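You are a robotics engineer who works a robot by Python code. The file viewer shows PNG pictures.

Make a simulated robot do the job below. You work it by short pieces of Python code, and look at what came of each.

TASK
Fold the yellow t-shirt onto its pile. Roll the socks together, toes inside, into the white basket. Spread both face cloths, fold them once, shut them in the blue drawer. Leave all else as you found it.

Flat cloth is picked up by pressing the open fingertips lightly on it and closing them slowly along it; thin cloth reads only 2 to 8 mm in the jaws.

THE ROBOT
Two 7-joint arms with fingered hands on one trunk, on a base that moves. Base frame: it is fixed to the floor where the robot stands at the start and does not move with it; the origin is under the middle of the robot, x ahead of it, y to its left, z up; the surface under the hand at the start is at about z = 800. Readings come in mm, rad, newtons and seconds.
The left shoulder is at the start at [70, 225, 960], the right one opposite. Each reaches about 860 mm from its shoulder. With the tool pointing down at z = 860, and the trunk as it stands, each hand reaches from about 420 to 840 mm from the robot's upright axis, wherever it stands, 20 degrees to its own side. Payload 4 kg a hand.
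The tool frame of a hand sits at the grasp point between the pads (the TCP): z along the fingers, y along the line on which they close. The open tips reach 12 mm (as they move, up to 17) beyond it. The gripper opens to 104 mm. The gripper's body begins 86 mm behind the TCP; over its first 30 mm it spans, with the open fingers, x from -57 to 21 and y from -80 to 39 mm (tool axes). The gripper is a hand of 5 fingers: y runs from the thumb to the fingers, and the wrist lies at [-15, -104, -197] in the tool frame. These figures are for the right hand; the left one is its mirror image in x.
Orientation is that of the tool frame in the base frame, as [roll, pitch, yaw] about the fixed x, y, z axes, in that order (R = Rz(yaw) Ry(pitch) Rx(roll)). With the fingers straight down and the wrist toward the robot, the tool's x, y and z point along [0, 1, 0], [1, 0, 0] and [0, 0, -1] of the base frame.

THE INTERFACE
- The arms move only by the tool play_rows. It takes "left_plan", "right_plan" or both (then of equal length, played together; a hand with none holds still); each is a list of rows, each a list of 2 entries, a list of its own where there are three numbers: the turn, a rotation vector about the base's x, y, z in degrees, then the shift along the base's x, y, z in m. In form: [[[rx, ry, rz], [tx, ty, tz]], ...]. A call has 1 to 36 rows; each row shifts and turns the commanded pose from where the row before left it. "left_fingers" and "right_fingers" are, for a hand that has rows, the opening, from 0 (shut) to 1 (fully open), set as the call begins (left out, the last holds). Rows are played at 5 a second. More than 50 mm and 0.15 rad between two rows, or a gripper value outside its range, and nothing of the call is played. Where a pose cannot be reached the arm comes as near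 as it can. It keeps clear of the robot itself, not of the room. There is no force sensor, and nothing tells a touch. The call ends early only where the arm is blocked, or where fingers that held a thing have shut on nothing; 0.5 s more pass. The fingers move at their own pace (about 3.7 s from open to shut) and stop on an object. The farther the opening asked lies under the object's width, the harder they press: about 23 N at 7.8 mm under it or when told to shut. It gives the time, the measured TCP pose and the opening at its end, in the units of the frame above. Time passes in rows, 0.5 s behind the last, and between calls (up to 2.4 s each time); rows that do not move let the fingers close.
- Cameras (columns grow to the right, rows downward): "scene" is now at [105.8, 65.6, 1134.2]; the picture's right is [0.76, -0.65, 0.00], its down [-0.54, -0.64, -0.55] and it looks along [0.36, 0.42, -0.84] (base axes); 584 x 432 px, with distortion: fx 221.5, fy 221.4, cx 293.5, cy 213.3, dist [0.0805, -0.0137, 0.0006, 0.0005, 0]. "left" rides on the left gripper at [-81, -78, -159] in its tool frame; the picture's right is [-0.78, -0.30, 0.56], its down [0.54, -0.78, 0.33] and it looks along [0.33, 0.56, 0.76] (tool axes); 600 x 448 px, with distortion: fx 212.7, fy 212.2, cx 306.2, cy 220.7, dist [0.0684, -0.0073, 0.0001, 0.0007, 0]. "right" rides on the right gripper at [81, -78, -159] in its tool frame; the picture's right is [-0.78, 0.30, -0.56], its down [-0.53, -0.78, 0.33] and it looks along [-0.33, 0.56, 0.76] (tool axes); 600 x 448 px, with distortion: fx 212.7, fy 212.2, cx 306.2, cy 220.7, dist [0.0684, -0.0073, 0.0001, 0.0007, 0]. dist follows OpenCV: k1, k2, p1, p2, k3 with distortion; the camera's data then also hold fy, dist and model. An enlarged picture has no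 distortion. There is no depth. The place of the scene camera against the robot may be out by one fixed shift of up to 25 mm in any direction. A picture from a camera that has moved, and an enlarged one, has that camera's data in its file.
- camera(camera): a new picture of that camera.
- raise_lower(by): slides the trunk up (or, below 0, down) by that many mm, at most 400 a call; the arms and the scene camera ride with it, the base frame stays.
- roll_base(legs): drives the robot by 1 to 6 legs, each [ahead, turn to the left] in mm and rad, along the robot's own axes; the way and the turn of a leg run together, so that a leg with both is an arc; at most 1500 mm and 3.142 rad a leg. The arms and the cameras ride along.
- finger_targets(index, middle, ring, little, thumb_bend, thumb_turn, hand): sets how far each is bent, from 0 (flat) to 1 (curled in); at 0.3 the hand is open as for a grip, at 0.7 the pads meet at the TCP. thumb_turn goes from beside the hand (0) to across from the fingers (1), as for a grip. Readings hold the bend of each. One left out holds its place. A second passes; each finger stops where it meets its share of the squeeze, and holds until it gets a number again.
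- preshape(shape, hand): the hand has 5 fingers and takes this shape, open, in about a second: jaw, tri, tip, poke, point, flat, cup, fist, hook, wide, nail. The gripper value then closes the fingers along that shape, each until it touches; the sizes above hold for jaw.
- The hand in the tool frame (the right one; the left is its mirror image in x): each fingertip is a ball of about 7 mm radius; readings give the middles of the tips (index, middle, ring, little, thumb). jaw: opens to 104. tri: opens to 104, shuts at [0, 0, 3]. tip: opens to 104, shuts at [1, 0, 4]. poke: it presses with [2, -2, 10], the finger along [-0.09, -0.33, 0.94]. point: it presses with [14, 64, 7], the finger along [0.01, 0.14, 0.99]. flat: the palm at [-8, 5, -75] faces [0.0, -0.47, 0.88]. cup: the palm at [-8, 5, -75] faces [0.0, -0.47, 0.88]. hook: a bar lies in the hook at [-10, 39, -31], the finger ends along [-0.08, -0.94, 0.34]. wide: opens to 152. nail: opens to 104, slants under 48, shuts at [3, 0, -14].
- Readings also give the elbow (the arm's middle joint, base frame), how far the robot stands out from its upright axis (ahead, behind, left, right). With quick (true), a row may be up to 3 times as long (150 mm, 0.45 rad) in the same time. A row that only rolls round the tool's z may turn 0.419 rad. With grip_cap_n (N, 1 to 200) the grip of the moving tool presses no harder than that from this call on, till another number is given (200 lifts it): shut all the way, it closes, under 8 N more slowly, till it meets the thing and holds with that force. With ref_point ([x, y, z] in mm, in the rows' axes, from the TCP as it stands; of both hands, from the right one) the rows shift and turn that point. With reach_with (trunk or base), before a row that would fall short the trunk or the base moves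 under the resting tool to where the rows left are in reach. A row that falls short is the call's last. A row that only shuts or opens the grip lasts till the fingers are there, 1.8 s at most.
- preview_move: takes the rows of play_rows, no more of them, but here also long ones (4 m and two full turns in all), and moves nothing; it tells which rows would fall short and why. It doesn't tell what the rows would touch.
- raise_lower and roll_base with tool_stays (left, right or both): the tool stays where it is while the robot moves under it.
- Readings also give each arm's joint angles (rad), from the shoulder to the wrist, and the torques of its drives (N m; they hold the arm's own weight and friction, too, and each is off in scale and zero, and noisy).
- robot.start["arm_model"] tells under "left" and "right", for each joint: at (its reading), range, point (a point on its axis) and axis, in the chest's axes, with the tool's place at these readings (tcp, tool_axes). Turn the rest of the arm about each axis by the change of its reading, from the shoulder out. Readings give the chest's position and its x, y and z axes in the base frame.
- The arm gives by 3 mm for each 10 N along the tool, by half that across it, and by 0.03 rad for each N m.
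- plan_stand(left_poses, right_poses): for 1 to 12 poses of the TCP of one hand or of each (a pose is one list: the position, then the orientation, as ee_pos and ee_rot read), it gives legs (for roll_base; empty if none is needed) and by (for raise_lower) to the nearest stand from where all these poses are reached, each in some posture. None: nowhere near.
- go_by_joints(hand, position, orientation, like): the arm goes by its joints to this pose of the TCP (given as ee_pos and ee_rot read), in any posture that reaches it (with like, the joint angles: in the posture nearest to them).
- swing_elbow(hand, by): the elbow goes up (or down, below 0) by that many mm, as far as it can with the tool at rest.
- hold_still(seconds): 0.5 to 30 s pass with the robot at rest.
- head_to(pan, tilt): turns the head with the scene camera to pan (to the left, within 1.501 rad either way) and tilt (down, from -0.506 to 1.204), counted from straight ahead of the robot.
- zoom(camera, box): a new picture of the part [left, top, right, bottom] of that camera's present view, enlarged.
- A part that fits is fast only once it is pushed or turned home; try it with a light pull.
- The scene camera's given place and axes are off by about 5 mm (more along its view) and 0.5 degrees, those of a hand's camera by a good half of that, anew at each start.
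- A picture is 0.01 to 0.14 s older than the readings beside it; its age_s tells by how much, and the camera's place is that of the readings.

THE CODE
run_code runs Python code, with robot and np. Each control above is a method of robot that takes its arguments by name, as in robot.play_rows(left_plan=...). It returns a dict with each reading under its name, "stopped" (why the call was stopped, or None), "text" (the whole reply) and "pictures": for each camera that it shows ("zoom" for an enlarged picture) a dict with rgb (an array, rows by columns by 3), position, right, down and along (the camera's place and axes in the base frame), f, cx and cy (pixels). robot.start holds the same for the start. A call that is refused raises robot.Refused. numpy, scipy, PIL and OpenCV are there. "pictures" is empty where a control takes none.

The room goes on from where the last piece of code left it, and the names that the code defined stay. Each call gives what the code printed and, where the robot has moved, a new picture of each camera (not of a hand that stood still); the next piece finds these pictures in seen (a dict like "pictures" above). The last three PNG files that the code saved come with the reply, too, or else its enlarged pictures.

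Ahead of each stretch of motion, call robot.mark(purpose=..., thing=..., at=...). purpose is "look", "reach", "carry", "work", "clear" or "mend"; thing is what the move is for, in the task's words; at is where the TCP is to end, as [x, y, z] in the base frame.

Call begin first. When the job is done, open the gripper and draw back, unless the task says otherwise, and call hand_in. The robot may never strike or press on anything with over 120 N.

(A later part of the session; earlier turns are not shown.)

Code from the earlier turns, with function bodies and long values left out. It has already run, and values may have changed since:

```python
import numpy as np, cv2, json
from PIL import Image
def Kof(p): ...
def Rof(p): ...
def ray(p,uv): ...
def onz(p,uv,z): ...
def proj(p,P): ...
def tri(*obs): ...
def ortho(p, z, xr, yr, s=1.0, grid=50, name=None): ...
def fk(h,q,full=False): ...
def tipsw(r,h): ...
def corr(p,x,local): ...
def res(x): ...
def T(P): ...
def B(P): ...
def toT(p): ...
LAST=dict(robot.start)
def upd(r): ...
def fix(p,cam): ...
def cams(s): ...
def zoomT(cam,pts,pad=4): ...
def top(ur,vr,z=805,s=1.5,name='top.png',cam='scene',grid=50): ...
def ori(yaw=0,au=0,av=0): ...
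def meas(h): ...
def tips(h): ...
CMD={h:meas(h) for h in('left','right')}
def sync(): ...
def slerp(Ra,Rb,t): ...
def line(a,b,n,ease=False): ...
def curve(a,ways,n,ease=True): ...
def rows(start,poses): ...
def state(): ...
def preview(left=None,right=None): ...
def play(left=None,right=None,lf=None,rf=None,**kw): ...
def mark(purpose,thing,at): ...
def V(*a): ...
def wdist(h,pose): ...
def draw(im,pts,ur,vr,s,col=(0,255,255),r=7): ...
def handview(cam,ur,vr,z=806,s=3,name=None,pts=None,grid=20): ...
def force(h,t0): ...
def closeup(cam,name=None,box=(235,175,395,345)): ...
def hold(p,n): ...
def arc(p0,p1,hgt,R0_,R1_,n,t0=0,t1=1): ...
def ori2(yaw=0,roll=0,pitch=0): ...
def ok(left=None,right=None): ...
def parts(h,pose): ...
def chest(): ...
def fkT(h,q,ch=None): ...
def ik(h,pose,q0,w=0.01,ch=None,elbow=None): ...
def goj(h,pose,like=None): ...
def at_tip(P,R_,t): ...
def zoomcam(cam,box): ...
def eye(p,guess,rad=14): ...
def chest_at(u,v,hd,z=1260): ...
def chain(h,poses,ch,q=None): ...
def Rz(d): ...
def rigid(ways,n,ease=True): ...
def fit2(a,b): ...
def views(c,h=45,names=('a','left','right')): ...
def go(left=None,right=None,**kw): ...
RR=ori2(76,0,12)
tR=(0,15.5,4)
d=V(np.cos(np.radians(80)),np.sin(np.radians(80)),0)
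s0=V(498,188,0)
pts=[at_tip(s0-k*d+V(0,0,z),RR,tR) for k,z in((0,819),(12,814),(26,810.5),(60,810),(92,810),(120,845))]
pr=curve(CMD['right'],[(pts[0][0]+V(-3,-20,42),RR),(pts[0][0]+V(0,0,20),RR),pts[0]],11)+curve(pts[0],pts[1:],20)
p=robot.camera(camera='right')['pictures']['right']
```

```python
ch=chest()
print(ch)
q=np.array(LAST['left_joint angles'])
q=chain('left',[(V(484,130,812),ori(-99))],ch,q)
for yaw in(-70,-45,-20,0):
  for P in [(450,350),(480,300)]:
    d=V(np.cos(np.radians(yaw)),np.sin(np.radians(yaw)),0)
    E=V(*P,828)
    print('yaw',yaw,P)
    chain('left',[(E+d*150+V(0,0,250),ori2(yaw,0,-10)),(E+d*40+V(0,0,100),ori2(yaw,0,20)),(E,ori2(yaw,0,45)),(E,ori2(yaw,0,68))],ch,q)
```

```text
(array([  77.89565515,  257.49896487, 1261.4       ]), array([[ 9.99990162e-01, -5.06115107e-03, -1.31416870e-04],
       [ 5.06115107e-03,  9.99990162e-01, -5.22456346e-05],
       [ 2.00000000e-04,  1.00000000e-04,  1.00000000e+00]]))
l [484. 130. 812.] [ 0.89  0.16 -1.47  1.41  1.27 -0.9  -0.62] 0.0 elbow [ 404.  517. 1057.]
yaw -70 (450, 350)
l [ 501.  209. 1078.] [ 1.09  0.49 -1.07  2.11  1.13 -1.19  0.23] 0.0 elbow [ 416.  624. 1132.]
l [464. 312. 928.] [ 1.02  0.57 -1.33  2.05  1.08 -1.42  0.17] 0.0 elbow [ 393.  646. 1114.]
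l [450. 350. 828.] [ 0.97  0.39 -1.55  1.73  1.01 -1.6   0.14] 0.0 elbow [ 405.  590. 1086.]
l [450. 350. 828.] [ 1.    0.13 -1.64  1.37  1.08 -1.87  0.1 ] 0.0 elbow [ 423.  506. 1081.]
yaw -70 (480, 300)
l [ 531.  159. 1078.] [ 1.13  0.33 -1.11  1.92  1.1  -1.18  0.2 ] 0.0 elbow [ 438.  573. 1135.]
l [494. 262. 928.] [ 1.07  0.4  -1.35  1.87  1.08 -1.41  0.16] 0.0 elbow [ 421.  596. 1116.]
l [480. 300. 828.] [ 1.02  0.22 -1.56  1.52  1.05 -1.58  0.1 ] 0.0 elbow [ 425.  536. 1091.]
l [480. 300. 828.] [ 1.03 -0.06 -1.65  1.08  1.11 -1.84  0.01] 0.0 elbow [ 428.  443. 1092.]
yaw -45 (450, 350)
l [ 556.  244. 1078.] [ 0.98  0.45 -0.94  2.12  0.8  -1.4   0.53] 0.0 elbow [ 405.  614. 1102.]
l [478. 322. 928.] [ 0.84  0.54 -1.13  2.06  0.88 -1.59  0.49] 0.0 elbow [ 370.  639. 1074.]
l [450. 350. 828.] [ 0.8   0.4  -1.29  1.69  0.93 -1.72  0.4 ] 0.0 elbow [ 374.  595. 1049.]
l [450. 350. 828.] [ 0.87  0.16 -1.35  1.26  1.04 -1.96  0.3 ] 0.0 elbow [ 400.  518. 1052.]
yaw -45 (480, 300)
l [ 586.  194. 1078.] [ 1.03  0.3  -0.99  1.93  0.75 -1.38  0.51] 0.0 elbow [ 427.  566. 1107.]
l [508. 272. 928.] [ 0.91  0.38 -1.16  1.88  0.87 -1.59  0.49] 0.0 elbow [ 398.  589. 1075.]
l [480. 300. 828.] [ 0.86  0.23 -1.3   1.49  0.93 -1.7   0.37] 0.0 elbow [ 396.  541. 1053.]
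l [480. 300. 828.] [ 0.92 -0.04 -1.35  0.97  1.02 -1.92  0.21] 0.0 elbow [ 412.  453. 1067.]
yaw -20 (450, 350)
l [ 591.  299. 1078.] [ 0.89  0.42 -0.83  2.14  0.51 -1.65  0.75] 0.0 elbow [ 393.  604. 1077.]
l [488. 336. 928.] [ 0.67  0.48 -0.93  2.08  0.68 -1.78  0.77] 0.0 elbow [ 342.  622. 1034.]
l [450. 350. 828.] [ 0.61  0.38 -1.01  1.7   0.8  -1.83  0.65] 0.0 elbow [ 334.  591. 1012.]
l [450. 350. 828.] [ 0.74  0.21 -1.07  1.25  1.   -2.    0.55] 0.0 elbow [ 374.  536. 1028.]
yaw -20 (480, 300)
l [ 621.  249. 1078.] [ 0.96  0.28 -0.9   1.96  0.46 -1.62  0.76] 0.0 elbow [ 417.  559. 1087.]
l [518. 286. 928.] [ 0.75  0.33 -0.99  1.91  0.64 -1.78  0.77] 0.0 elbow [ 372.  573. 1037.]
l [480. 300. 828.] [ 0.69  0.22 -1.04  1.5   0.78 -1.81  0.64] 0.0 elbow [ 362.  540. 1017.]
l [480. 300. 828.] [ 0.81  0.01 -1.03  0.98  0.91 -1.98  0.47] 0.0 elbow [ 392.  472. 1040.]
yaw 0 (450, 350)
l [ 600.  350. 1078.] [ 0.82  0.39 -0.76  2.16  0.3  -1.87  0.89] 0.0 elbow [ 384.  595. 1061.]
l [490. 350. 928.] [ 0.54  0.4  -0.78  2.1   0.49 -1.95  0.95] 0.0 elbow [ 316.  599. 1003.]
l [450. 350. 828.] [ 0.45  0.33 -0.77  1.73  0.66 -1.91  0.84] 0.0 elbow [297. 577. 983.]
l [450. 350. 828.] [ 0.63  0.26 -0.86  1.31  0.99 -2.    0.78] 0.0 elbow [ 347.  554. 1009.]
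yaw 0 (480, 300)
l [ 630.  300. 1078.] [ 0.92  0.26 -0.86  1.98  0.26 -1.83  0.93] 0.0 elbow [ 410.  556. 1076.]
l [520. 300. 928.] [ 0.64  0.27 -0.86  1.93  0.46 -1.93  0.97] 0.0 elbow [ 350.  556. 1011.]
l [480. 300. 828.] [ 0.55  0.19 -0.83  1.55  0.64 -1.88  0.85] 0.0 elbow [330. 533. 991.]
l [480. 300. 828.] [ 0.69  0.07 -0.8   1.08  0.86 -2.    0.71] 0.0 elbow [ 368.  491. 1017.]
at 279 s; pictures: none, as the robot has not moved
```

```python
R1=ori(80);d=V(np.cos(np.radians(80)),np.sin(np.radians(80)),0)
P=V(486,133,812)
mark('reach','socks',P)
pr=curve(CMD['right'],[(P+V(-2,-10,22),R1),(P,R1)],8)
go(right=pr,rf=0.30)
state()
mark('work','socks',P+d*15)
pr=line(CMD['right'],(P+d*15,R1),6)+hold((P+d*15,R1),2)
go(right=pr,rf=0,grip_cap_n=20)
state()
Pl=CMD['left']
pl=curve(Pl,[(Pl[0]+V(0,6,25),Pl[1]),(V(480,350,880),ori2(-80,0,-10))],7)
Q=P+d*15+V(0,-8,55)
mark('work','socks',Q)
pr=hold(CMD['right'],2)+line(CMD['right'],(Q,R1),5,True)
go(left=pl,right=pr)
state()
vw=views((485,150),55)
```

```text
left at [486.3 298.9 815. ] err [-0.7 -1.1  1.5] rot err [-0.1 -0.1 -0.1] gap 36.3 bend [0.57, 0.57, 0.95, 0.96, 0.56, 1.0] elbow [ 344.  674. 1077.]
right at [486.3 134.1 814.6] err [0.3 1.1 2.6] rot err [-0.1  0.   0. ] gap 29.8 bend [0.59, 0.59, 0.95, 0.96, 0.58, 1.0] elbow [ 304. -209. 1099.]
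left at [486.2 298.7 815. ] err [-0.8 -1.3  1.5] rot err [-0.1 -0.1 -0.1] gap 35.9 bend [0.57, 0.57, 0.95, 0.96, 0.55, 1.0] elbow [ 344.  674. 1077.]
right at [488.6 149.2 814.9] err [-0.   1.4  2.9] rot err [-0.1 -0.1 -0.1] gap 0.0 bend [0.7, 0.71, 0.97, 0.98, 0.7, 1.0] elbow [ 311. -201. 1092.]
left at [480.2 350.2 880.4] err [0.2 0.2 0.4] rot err [ 0.3 -0.2 -0.1] gap 32.7 bend [0.57, 0.57, 0.95, 0.96, 0.58, 1.0] elbow [ 302.  740. 1121.]
right at [489.1 140.  867.4] err [0.5 0.3 0.4] rot err [-0.2  0.1  0. ] gap 0.0 bend [0.7, 0.71, 1.0, 1.0, 0.7, 1.0] elbow [ 311. -217. 1115.]
at 285 s; pictures: scene, right, left, a.png, left.png, right.png
```

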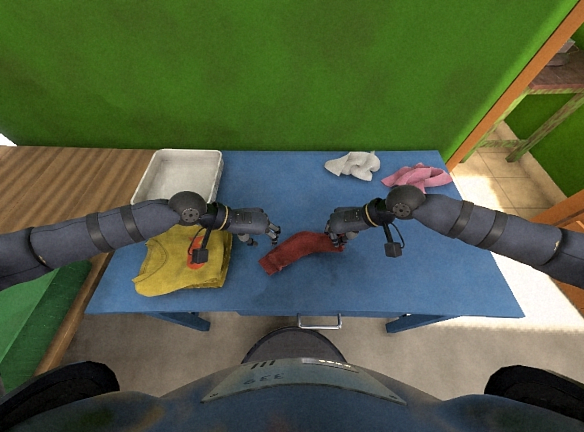

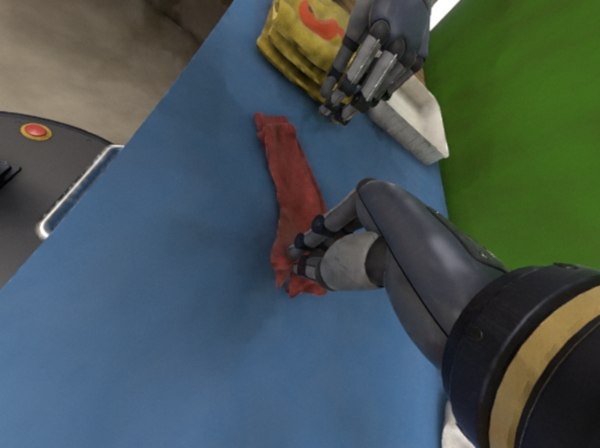

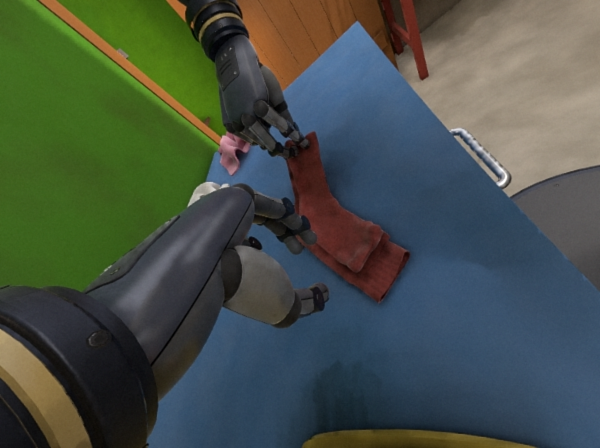

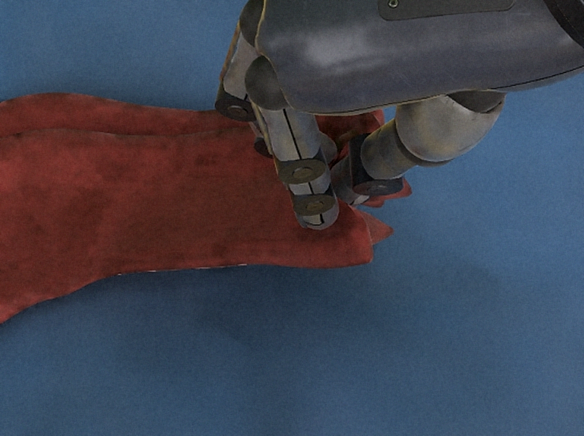

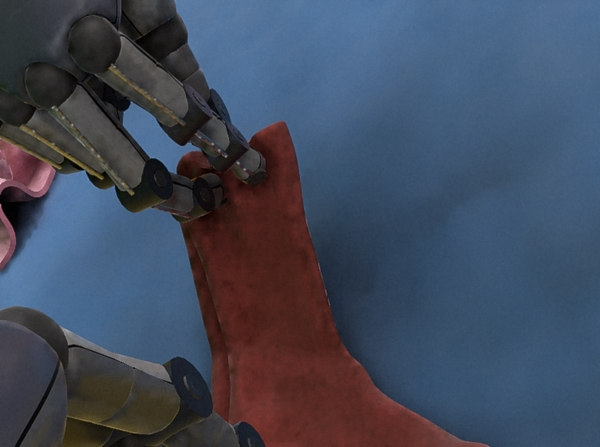

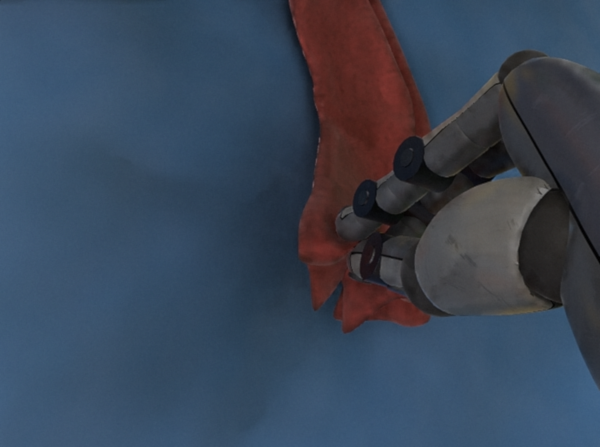

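```python
Q=V(480,-40,1105)
mark('work','socks',Q)
pr=curve(CMD['right'],[(V(492,70,1000),ori2(92,0,-10)),(Q,ori2(105,0,-25))],14)
pl=curve(CMD['left'],[(V(470,330,900),ori2(-75,0,-20))],14)
print(ok(pl,pr))
go(left=pl,right=pr)
state()
pts=[V(u,v,z) for u in(380,560) for v in(-120,60) for z in(800,1120)]
for cam,n in(('scene','a'),('left','left'),('right','right')):
    p=zoomT(cam,pts);Image.fromarray(p['rgb']).save(n+'.png');vw[cam]=p
```

```text
['every row is in reach']
left at [469.9 329.8 900.2] err [-0.1 -0.2  0.2] rot err [0.1 0.  0.1] gap 32.7 bend [0.57, 0.57, 0.95, 0.96, 0.58, 1.0] elbow [ 279.  750. 1117.]
right at [ 480.1  -39.7 1105.5] err [0.1 0.3 0.5] rot err [-0.2 -0.2  0. ] gap 0.0 bend [0.7, 0.71, 1.0, 1.0, 0.7, 1.0] elbow [ 240. -282. 1215.]
at 289 s; pictures: scene, right, left, a.png, left.png, right.png
```

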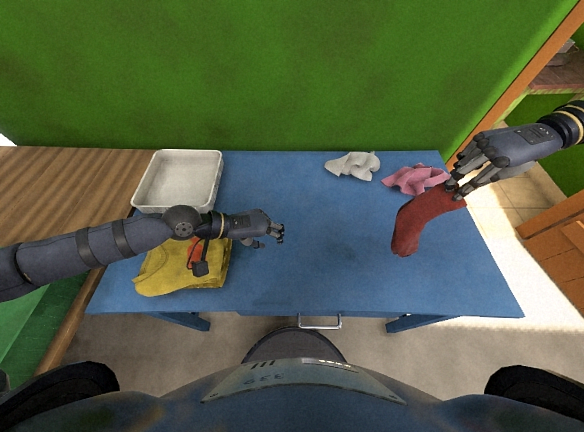

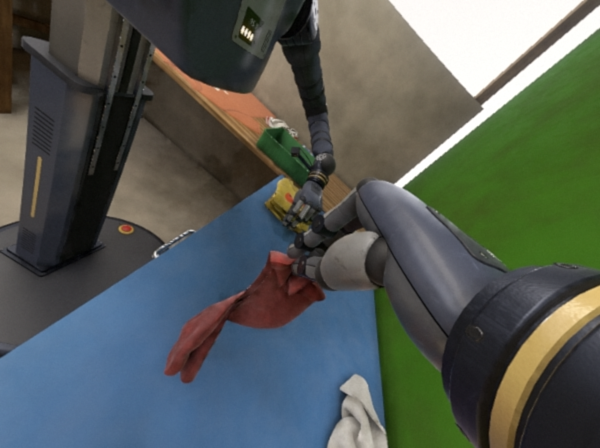

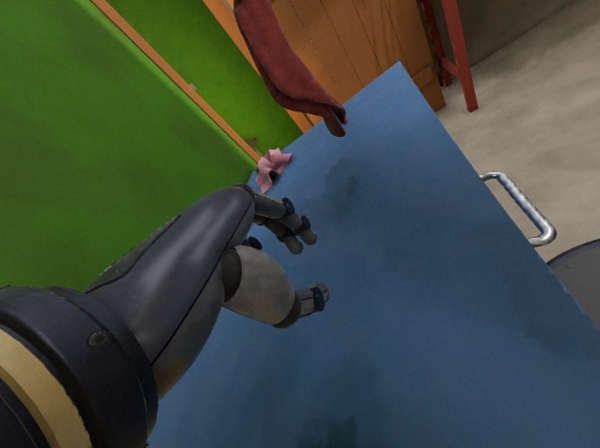

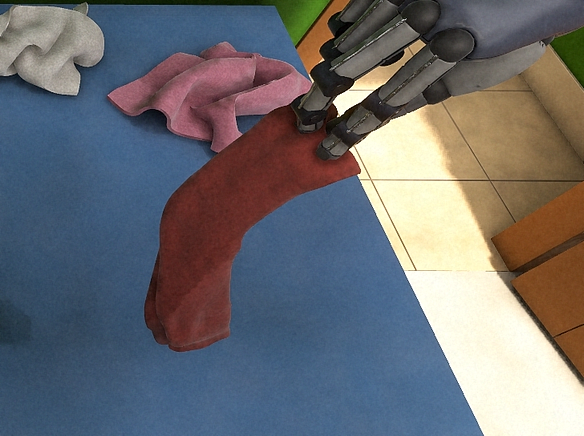

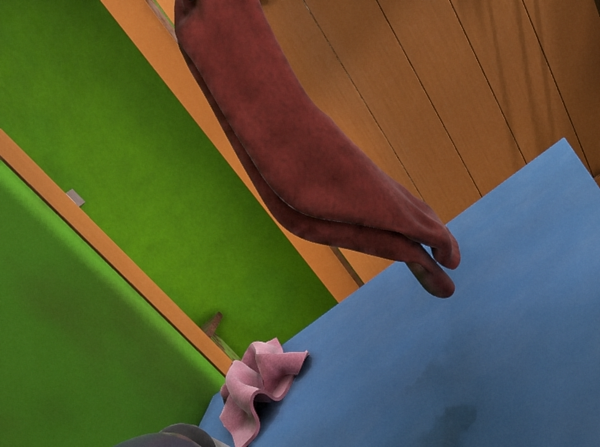

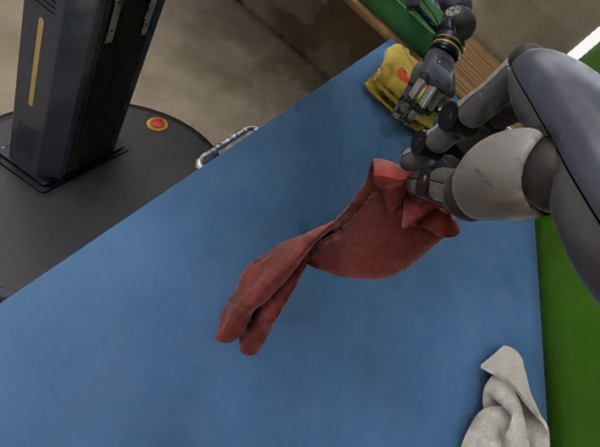

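```python
X,e=tri((vw['left'],(440,293)),(vw['right'],(247,352)));print(X,e)
X2,e=tri((vw['left'],(452,265)),(vw['right'],(225,340)));print(X2,e)
print(proj(vw['scene'],[X,X2]))
pts=[X+V(a,b,c) for a in(-70,70) for b in(-60,60) for c in(-20,150)]
for cam,n in(('scene','a'),('left','left'),('right','right')):
    p=zoomT(cam,pts);Image.fromarray(p['rgb']).resize((p['rgb'].shape[1]*3//2,p['rgb'].shape[0]*3//2),Image.LANCZOS).save(n+'.png');vw[cam]=p
    print(cam,np.round(p['position']))
```

```text
[482.2 -56.5 832. ] [12.0, 12.0]
[460.2 -62.6 844.4] [10.3, 10.3]
[[172.22360895 304.27266242]
 [190.15061563 320.77161023]]
scene [ 206.  261. 1450.]
left [ 358.  429. 1023.]
right [ 438. -195. 1217.]
at 292 s; pictures: a.png, left.png, right.png
```

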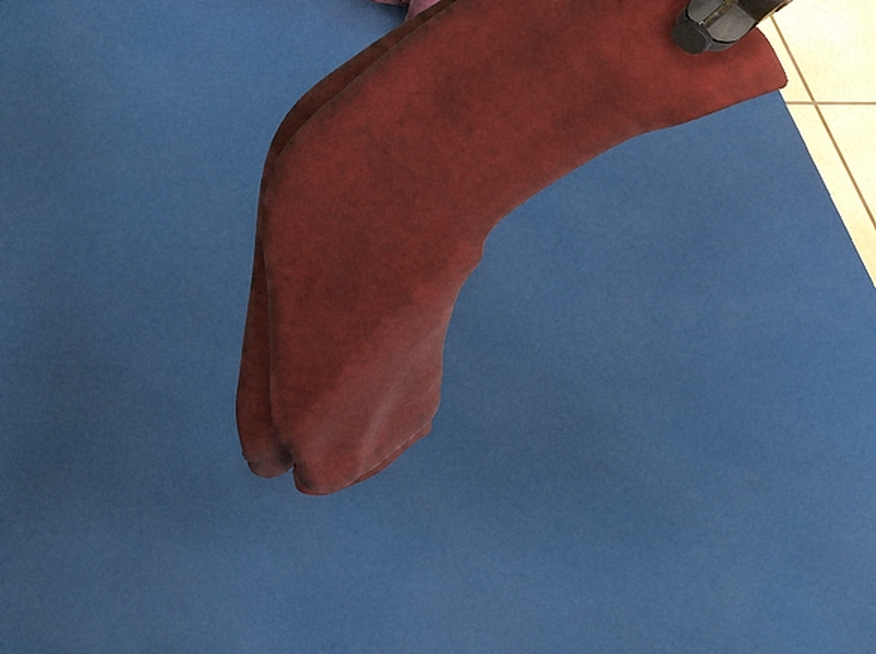

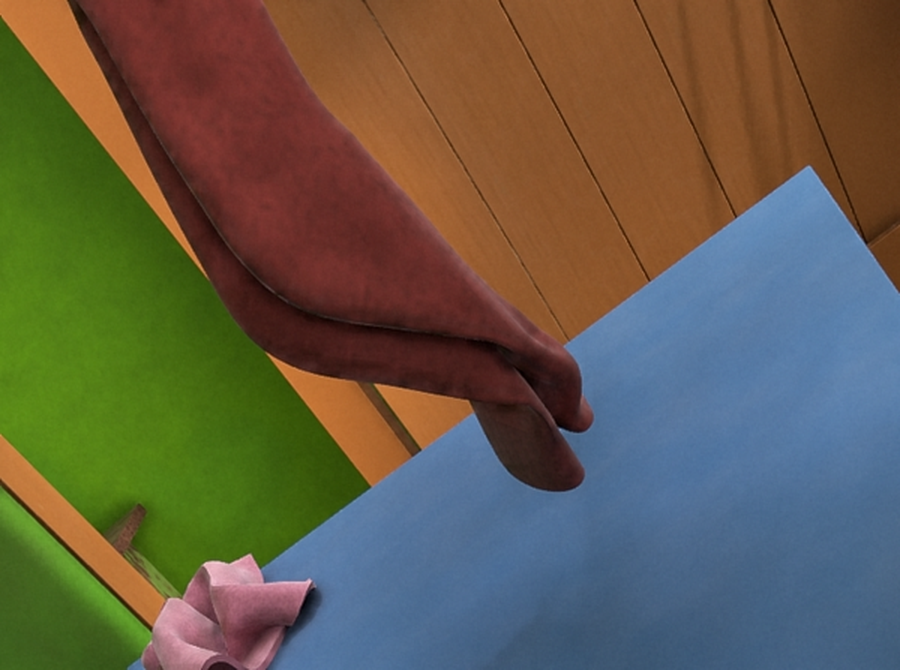

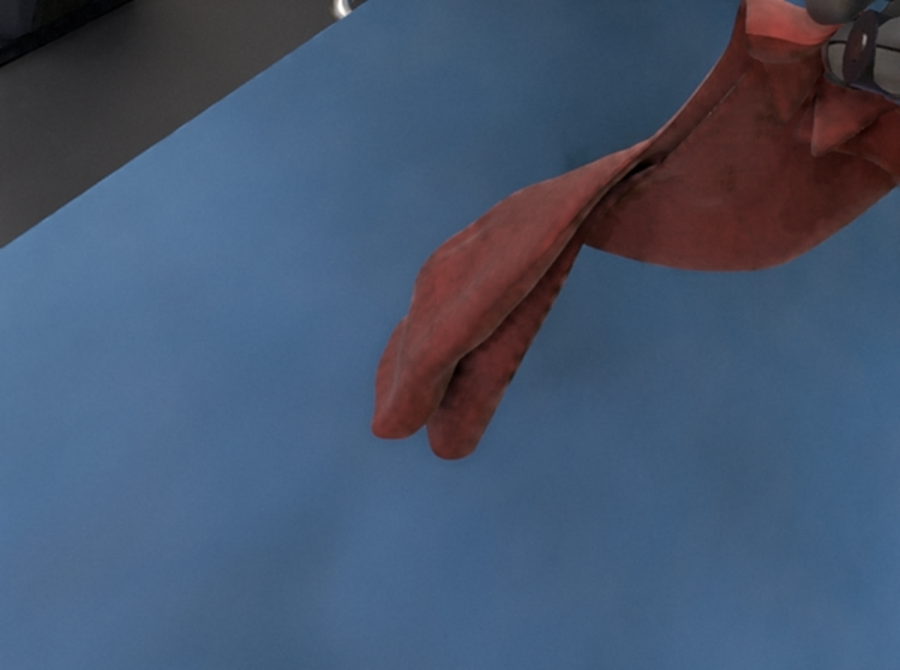

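```python
Q=V(480,170,885)
mark('work','socks',Q)
pr=curve(CMD['right'],[(V(479,-12,1078),ori2(105,0,-25)),(V(480,55,1015),ori2(105,0,-25)),(V(482,135,930),ori2(107,0,-30)),(Q,ori2(108,0,-35))],16)
go(right=pr)
state()
vw=views((480,80),90)
```

```text
left at [469.9 330.2 900. ] err [-0.1  0.2  0. ] rot err [0.1 0.  0.1] gap 32.7 bend [0.57, 0.57, 0.95, 0.96, 0.58, 1.0] elbow [ 279.  750. 1117.]
right at [480.2 170.9 884.5] err [ 0.2  0.9 -0.5] rot err [-0.5 -0.1  0.1] gap 0.0 bend [0.7, 0.71, 1.0, 1.0, 0.7, 1.0] elbow [ 312. -185. 1072.]
at 296 s; pictures: scene, right, a.png, left.png, right.png
```

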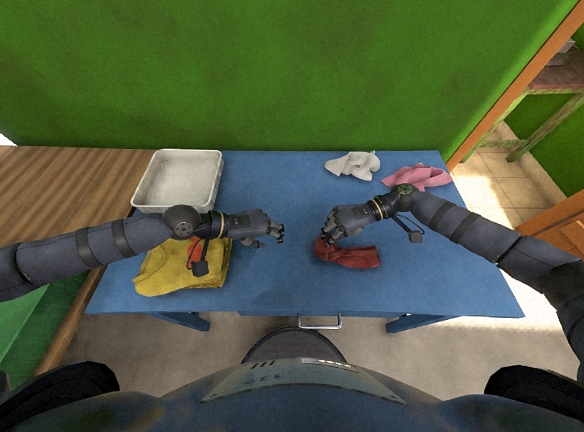

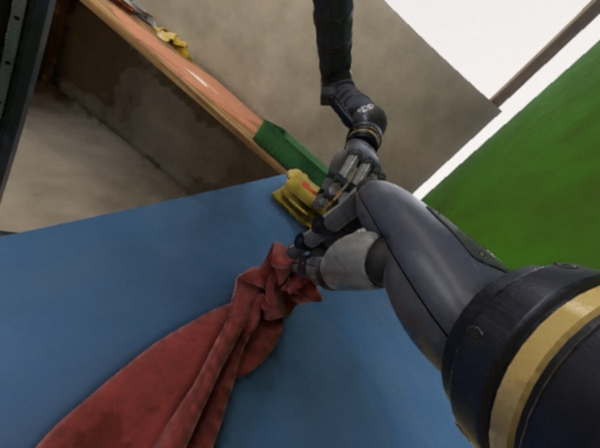

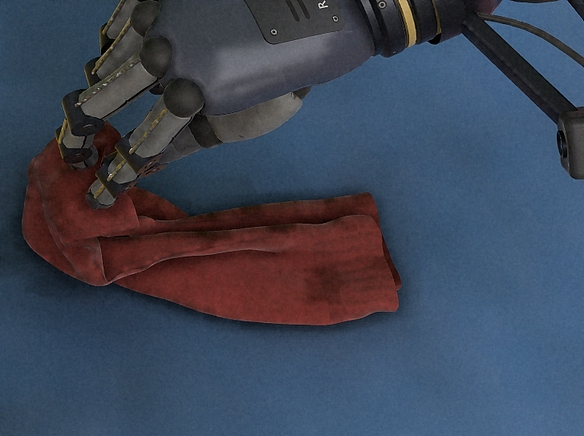

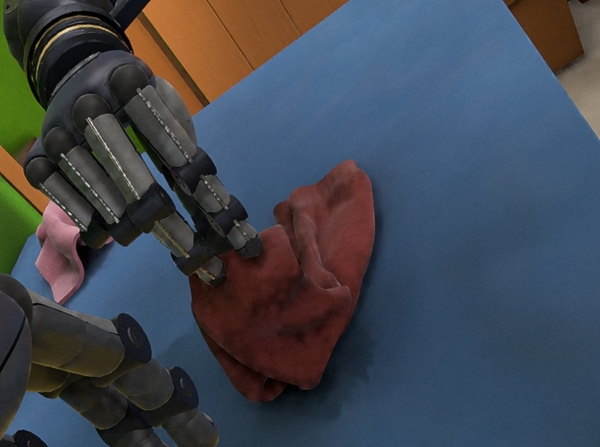

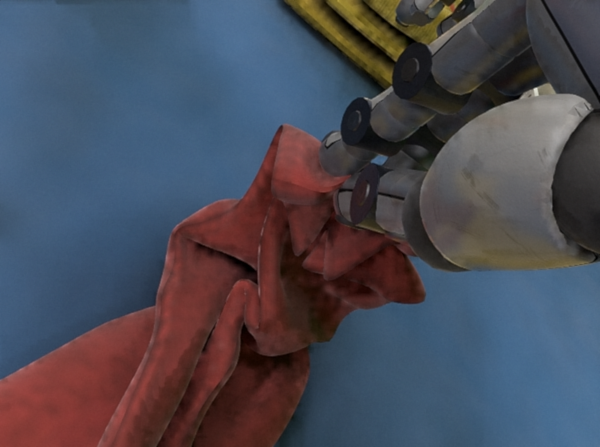

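```python
Q=V(520,-40,1112)
mark('mend','socks',Q)
pr=curve(CMD['right'],[(V(490,70,1010),ori2(90,12,-15)),(Q,ori2(65,25,0))],14)
print(wdist('right',pr[-1]),ok(right=pr))
go(right=pr)
state()
def hang_views():
    X=CMD['right'][0]
    pts=[V(X[0]+a,X[1]+b,z) for a in(-80,70) for b in(-60,70) for z in(800,X[2]-20)]
    for cam,n in(('scene','a'),('left','left'),('right','right')):
        p=zoomT(cam,pts);Image.fromarray(p['rgb']).resize((p['rgb'].shape[1]*3//2,p['rgb'].shape[0]*3//2),Image.LANCZOS).save(n+'.png');vw[cam]=p
        print(cam,np.round(p['position']))
hang_views()
```

```text
293 ['every row is in reach']
left at [469.7 330.  900. ] err [-0.3  0.   0. ] rot err [0.1 0.  0.1] gap 32.7 bend [0.57, 0.57, 0.95, 0.96, 0.58, 1.0] elbow [ 279.  750. 1117.]
right at [ 520.1  -39.6 1112.2] err [0.1 0.4 0.2] rot err [ 0.   0.2 -0.2] gap 0.0 bend [0.7, 0.71, 1.0, 1.0, 0.7, 1.0] elbow [ 173. -297. 1262.]
scene [ 206.  261. 1449.]
left [ 358.  429. 1023.]
right [ 360.  -53. 1223.]
at 300 s; pictures: scene, right, a.png, left.png, right.png
```

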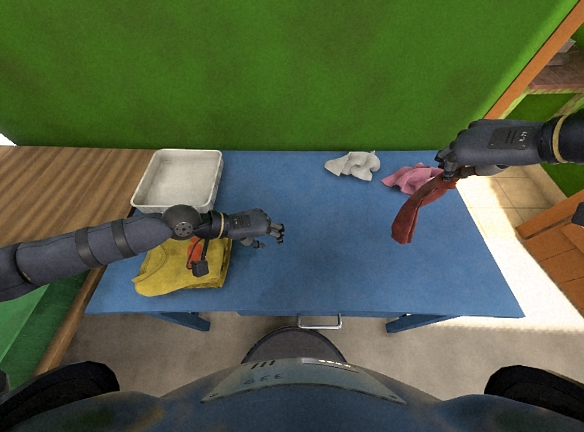

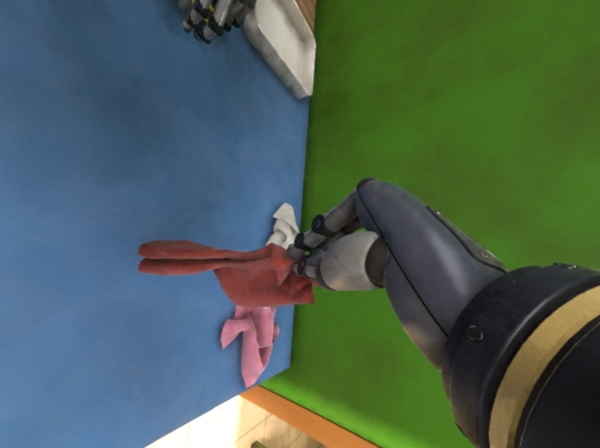

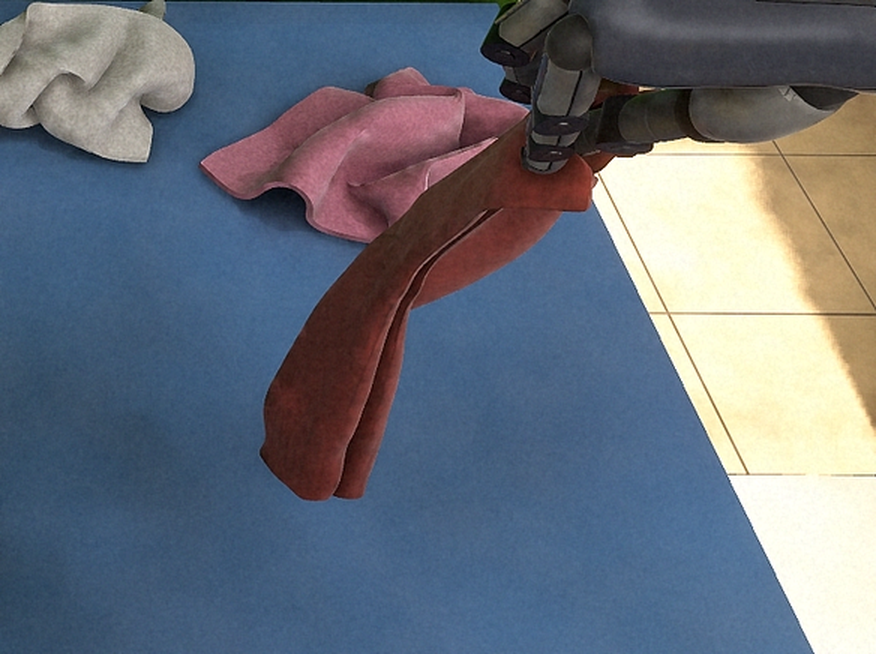

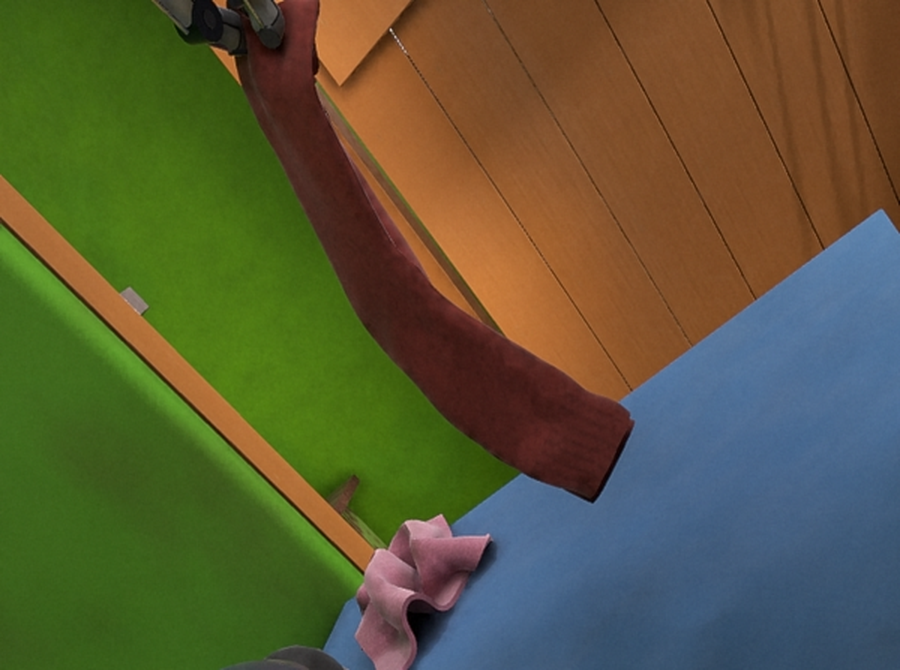

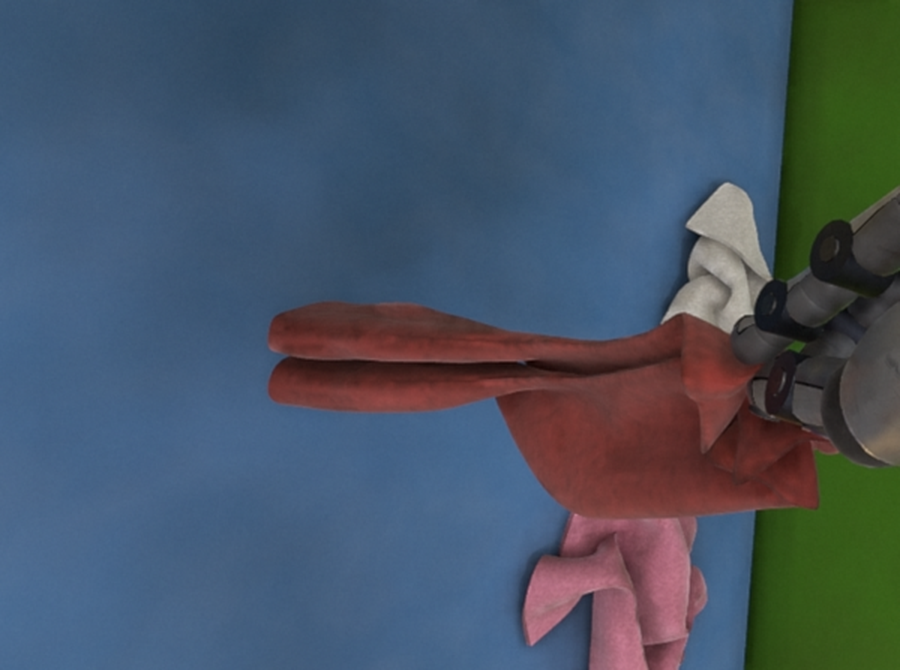

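```python
Q=V(535,95,975)
mark('work','socks',Q)
pr=curve(CMD['right'],[(V(521,-8,1080),ori2(65,25,0)),(V(528,45,1028),ori2(68,22,0)),(Q,ori2(78,15,-5))],11)
go(right=pr)
state()
vw=views((510,30),80)
```

```text
left at [469.9 330.  899.9] err [-0.1  0.  -0.1] rot err [0.1 0.  0.1] gap 32.7 bend [0.57, 0.57, 0.95, 0.96, 0.58, 1.0] elbow [ 279.  750. 1117.]
right at [534.9  96.  974.5] err [-0.1  1.  -0.5] rot err [ 0.  -0.  -0.1] gap 0.0 bend [0.7, 0.71, 1.0, 1.0, 0.7, 1.0] elbow [ 277. -256. 1163.]
at 303 s; pictures: scene, right, a.png, left.png, right.png
```

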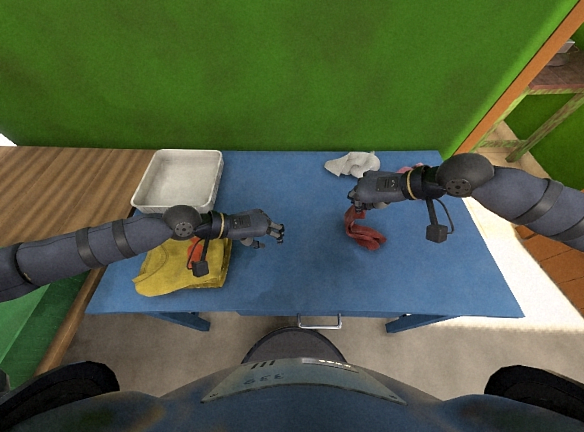

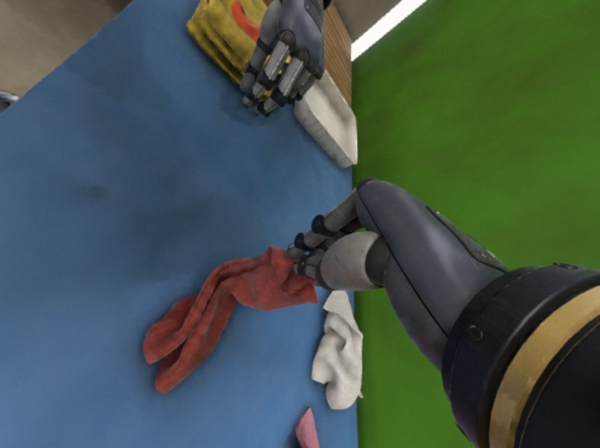

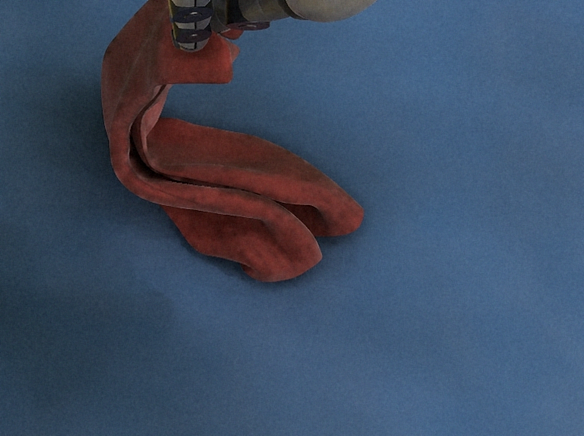

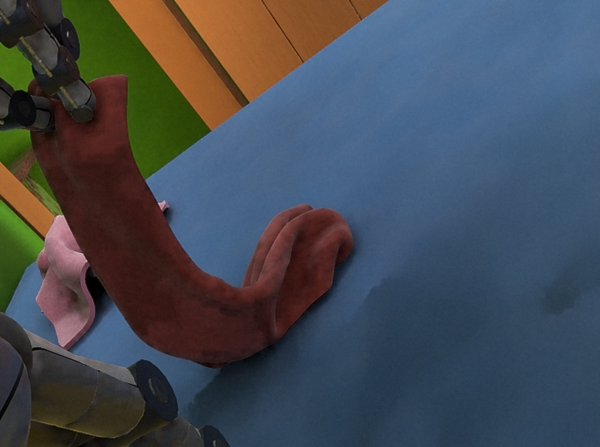

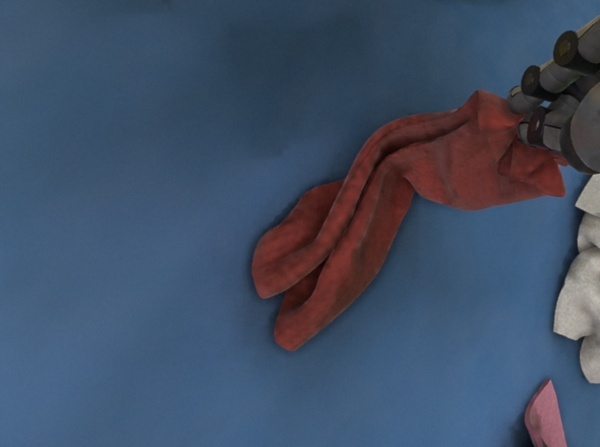

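```python
S,L,Rr=vw['scene'],vw['left'],vw['right']
print('cuff1 upper',tri((S,(322,260)),(Rr,(262,297))))
print('cuff2 upper',tri((S,(362,220)),(Rr,(290,350))))
print('inner corner1',tri((S,(125,190)),(Rr,(375,135))))
print('inner corner2',tri((S,(150,168)),(Rr,(388,155))))
print('low edge',onz(S,[(165,210),(190,245),(250,275),(165,120),(270,140)],802).round())
print('heel',onz(L,[(215,368),(270,345),(335,290)],802).round())
print('cuff upper L',tri((S,(322,260)),(L,(350,235))))
```

```text
cuff1 upper (array([497.4,   1.2, 814.8]), [3.1, 3.1])
cuff2 upper (array([519.7, -22.6, 816.6]), [4.2, 4.2])
inner corner1 (array([523.3,  97.8, 835.3]), [1.9, 1.9])
inner corner2 (array([531.9,  86. , 843. ]), [2.3, 2.3])
low edge [[527.  70. 802.]
 [508.  60. 802.]
 [492.  33. 802.]
 [580.  63. 802.]
 [568.   9. 802.]]
heel [[590.  80. 802.]
 [548.  85. 802.]
 [505.  66. 802.]]
cuff upper L (array([505.9, -10.8, 786.7]), [0.9, 0.9])
at 303 s; pictures: none, as the robot has not moved
```

```python
Q=V(455,125,935)
mark('work','socks',Q)
pr=curve(CMD['right'],[(V(490,108,963),ori2(95,8,-10)),(Q,ori2(112,0,-15))],8)
go(right=pr)
state()
vw=views((490,50),80)
```

```text
left at [470.1 330.2 899.9] err [ 0.1  0.2 -0.1] rot err [0.1 0.  0.1] gap 32.7 bend [0.57, 0.57, 0.95, 0.96, 0.58, 1.0] elbow [ 279.  750. 1117.]
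right at [455.  126.3 935. ] err [-0.   1.3  0. ] rot err [-0.1 -0.  -0.1] gap 0.0 bend [0.7, 0.71, 1.0, 1.0, 0.7, 1.0] elbow [ 305. -226. 1127.]
at 305 s; pictures: scene, right, a.png, left.png, right.png
```

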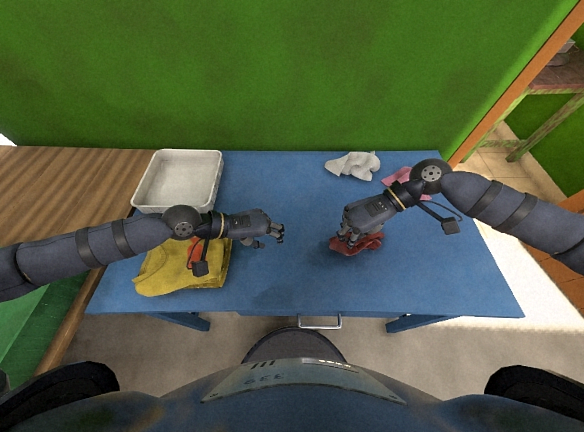

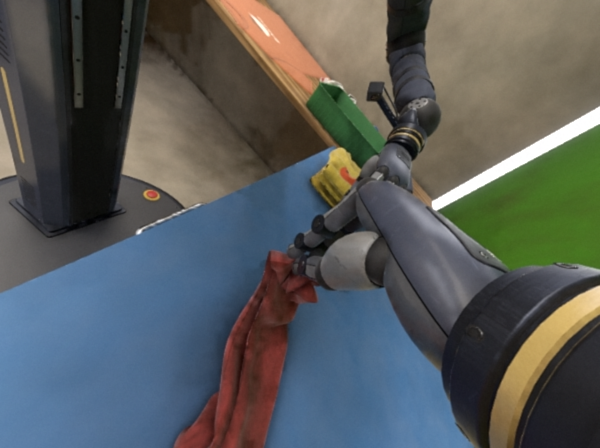

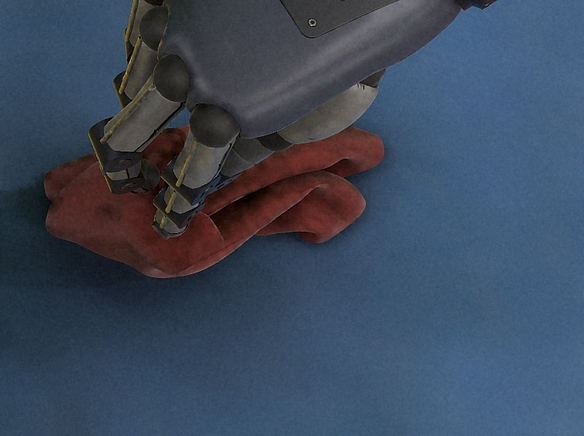

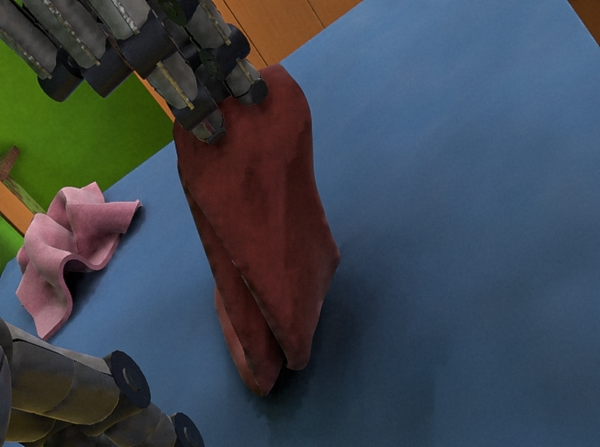

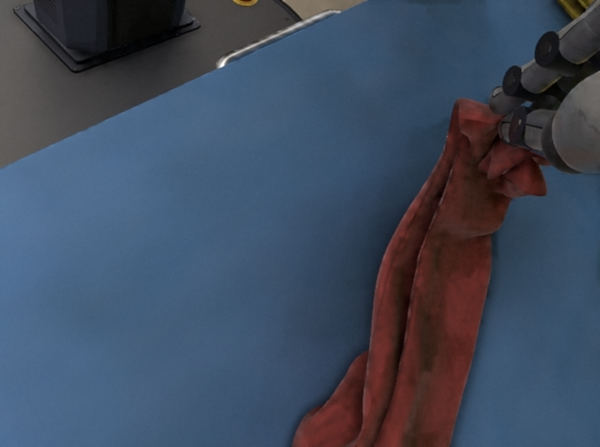

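```python
Q=V(452,172,880)
mark('work','socks',Q)
pr=curve(CMD['right'],[(V(450,155,908),ori2(112,0,-25)),(Q,ori2(110,0,-38))],8)
go(right=pr)
state()
vw=views((480,100),90)
```

```text
left at [470.  330.1 899.9] err [-0.   0.1 -0.1] rot err [0.1 0.  0.1] gap 32.7 bend [0.57, 0.57, 0.95, 0.96, 0.58, 1.0] elbow [ 279.  750. 1117.]
right at [452.  172.4 879.6] err [-0.   0.4 -0.4] rot err [-0.2 -0.1 -0.2] gap 0.0 bend [0.7, 0.71, 1.0, 1.0, 0.7, 1.0] elbow [ 291. -186. 1058.]
at 307 s; pictures: scene, right, a.png, left.png, right.png
```

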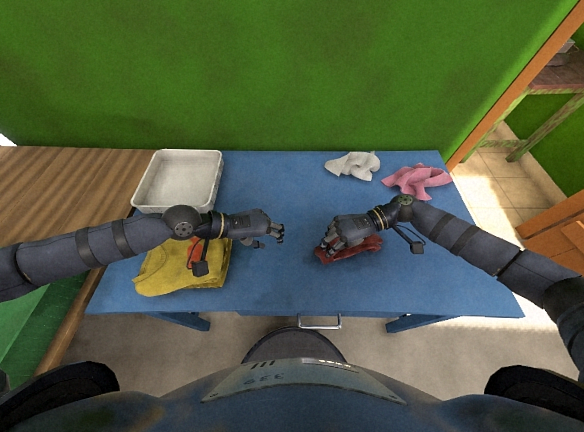

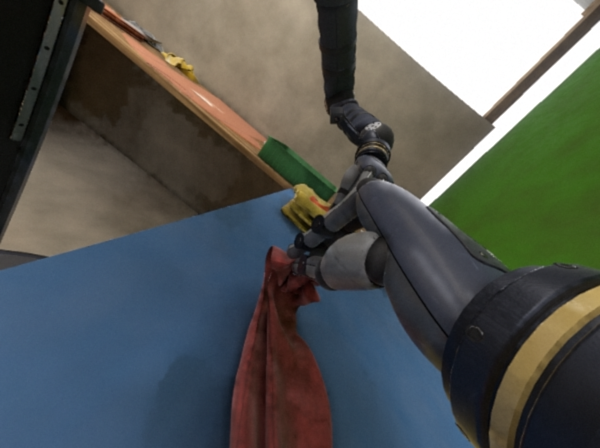

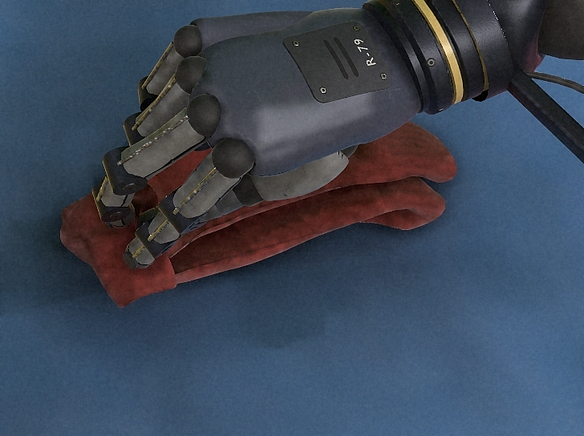

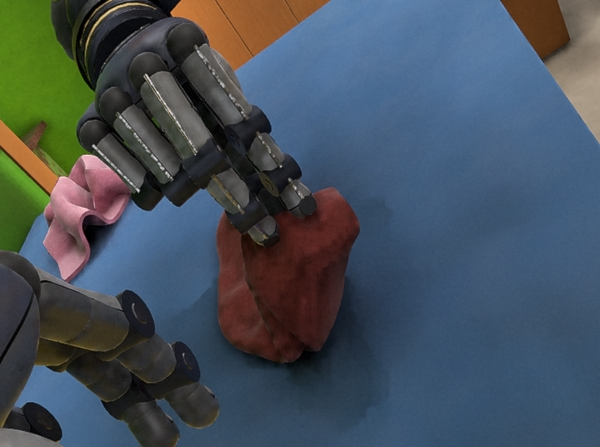

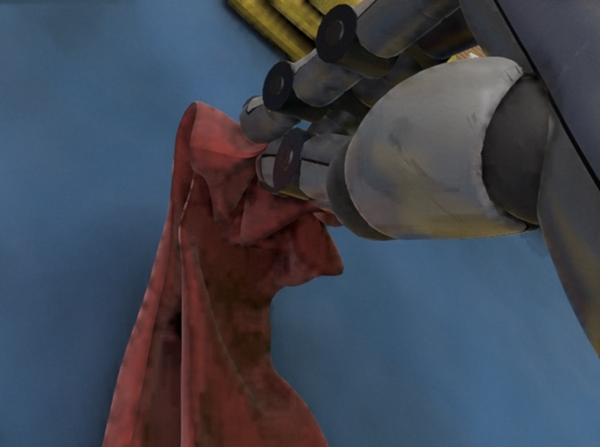

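```python
S,L,Rr=vw['scene'],vw['left'],vw['right']
print('near top corner',tri((S,(120,305)),(L,(358,228))),tri((S,(120,305)),(Rr,(193,102))))
print('toe front near',tri((S,(175,287)),(Rr,(195,172))))
print('rear bottom',onz(L,[(232,345),(285,362),(320,350)],803).round())
print('cuffs',onz(S,[(455,170),(415,125),(443,207),(410,230)],808).round())
print('far edge',onz(Rr,[(272,365),(305,400),(327,445)],804).round())
print(tips('right').round())
p=top((400,600),(-20,240),z=808,s=4,name='top.png',grid=20)
pl_=closeup('right','right.png',box=(200,200,360,440))
```

```text
near top corner (array([423.8, 178.8, 852.6]), [1.6, 1.6]) (array([419.9, 180.8, 864.4]), [2.0, 2.0])
toe front near (array([432. , 153.9, 861.2]), [3.7, 3.7])
rear bottom [[537. 159. 803.]
 [497. 193. 803.]
 [475. 195. 803.]]
cuffs [[516. -14. 808.]
 [543.   3. 808.]
 [494.  -3. 808.]
 [481.  17. 808.]]
far edge [[500. 189. 804.]
 [516. 186. 804.]
 [527. 176. 804.]]
[[442. 173. 878.]
 [461. 181. 880.]
 [490. 140. 929.]
 [503. 140. 933.]
 [455. 169. 872.]]
at 307 s; pictures: top.png, right.png
```

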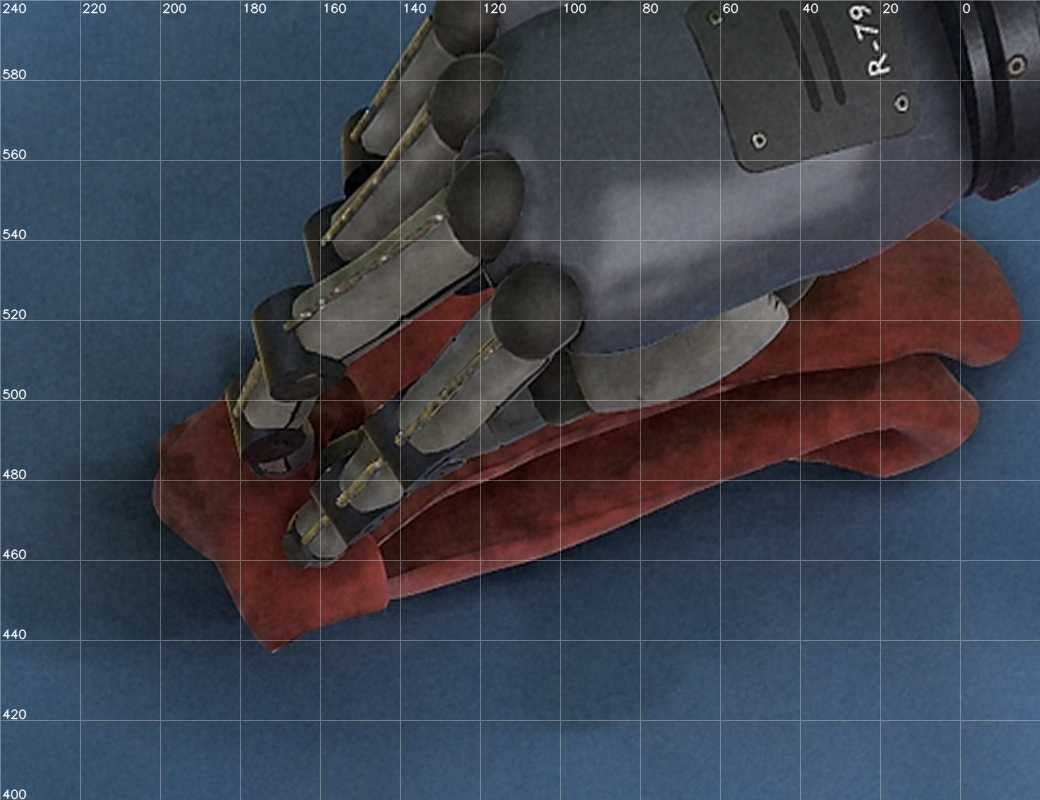

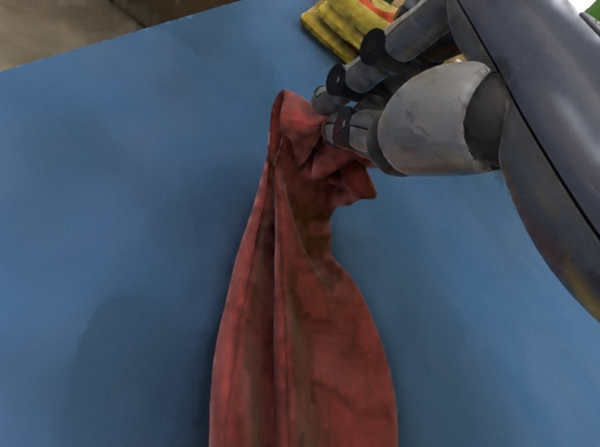

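```python
Q=V(472,172,838)
mark('work','socks',Q)
pr=curve(CMD['right'],[(V(460,181,856),ori2(113,0,-48)),(Q,ori2(113,0,-50))],7)
print(parts('right',pr[-1]))
go(right=pr)
state()
vw=views((480,160),50)
```

```text
{'cam': array([465., -18., 880.]), 'wrist': array([592., -73., 888.])}
left at [470.  330.1 899.9] err [-0.   0.1 -0.1] rot err [0.1 0.  0.1] gap 32.7 bend [0.57, 0.57, 0.95, 0.96, 0.58, 1.0] elbow [ 279.  750. 1117.]
right at [471.9 172.3 838.4] err [-0.1  0.3  0.4] rot err [-0.  -0.2 -0.2] gap 0.0 bend [0.7, 0.71, 1.0, 1.0, 0.7, 1.0] elbow [ 314. -130. 1025.]
at 309 s; pictures: scene, right, a.png, left.png, right.png
```

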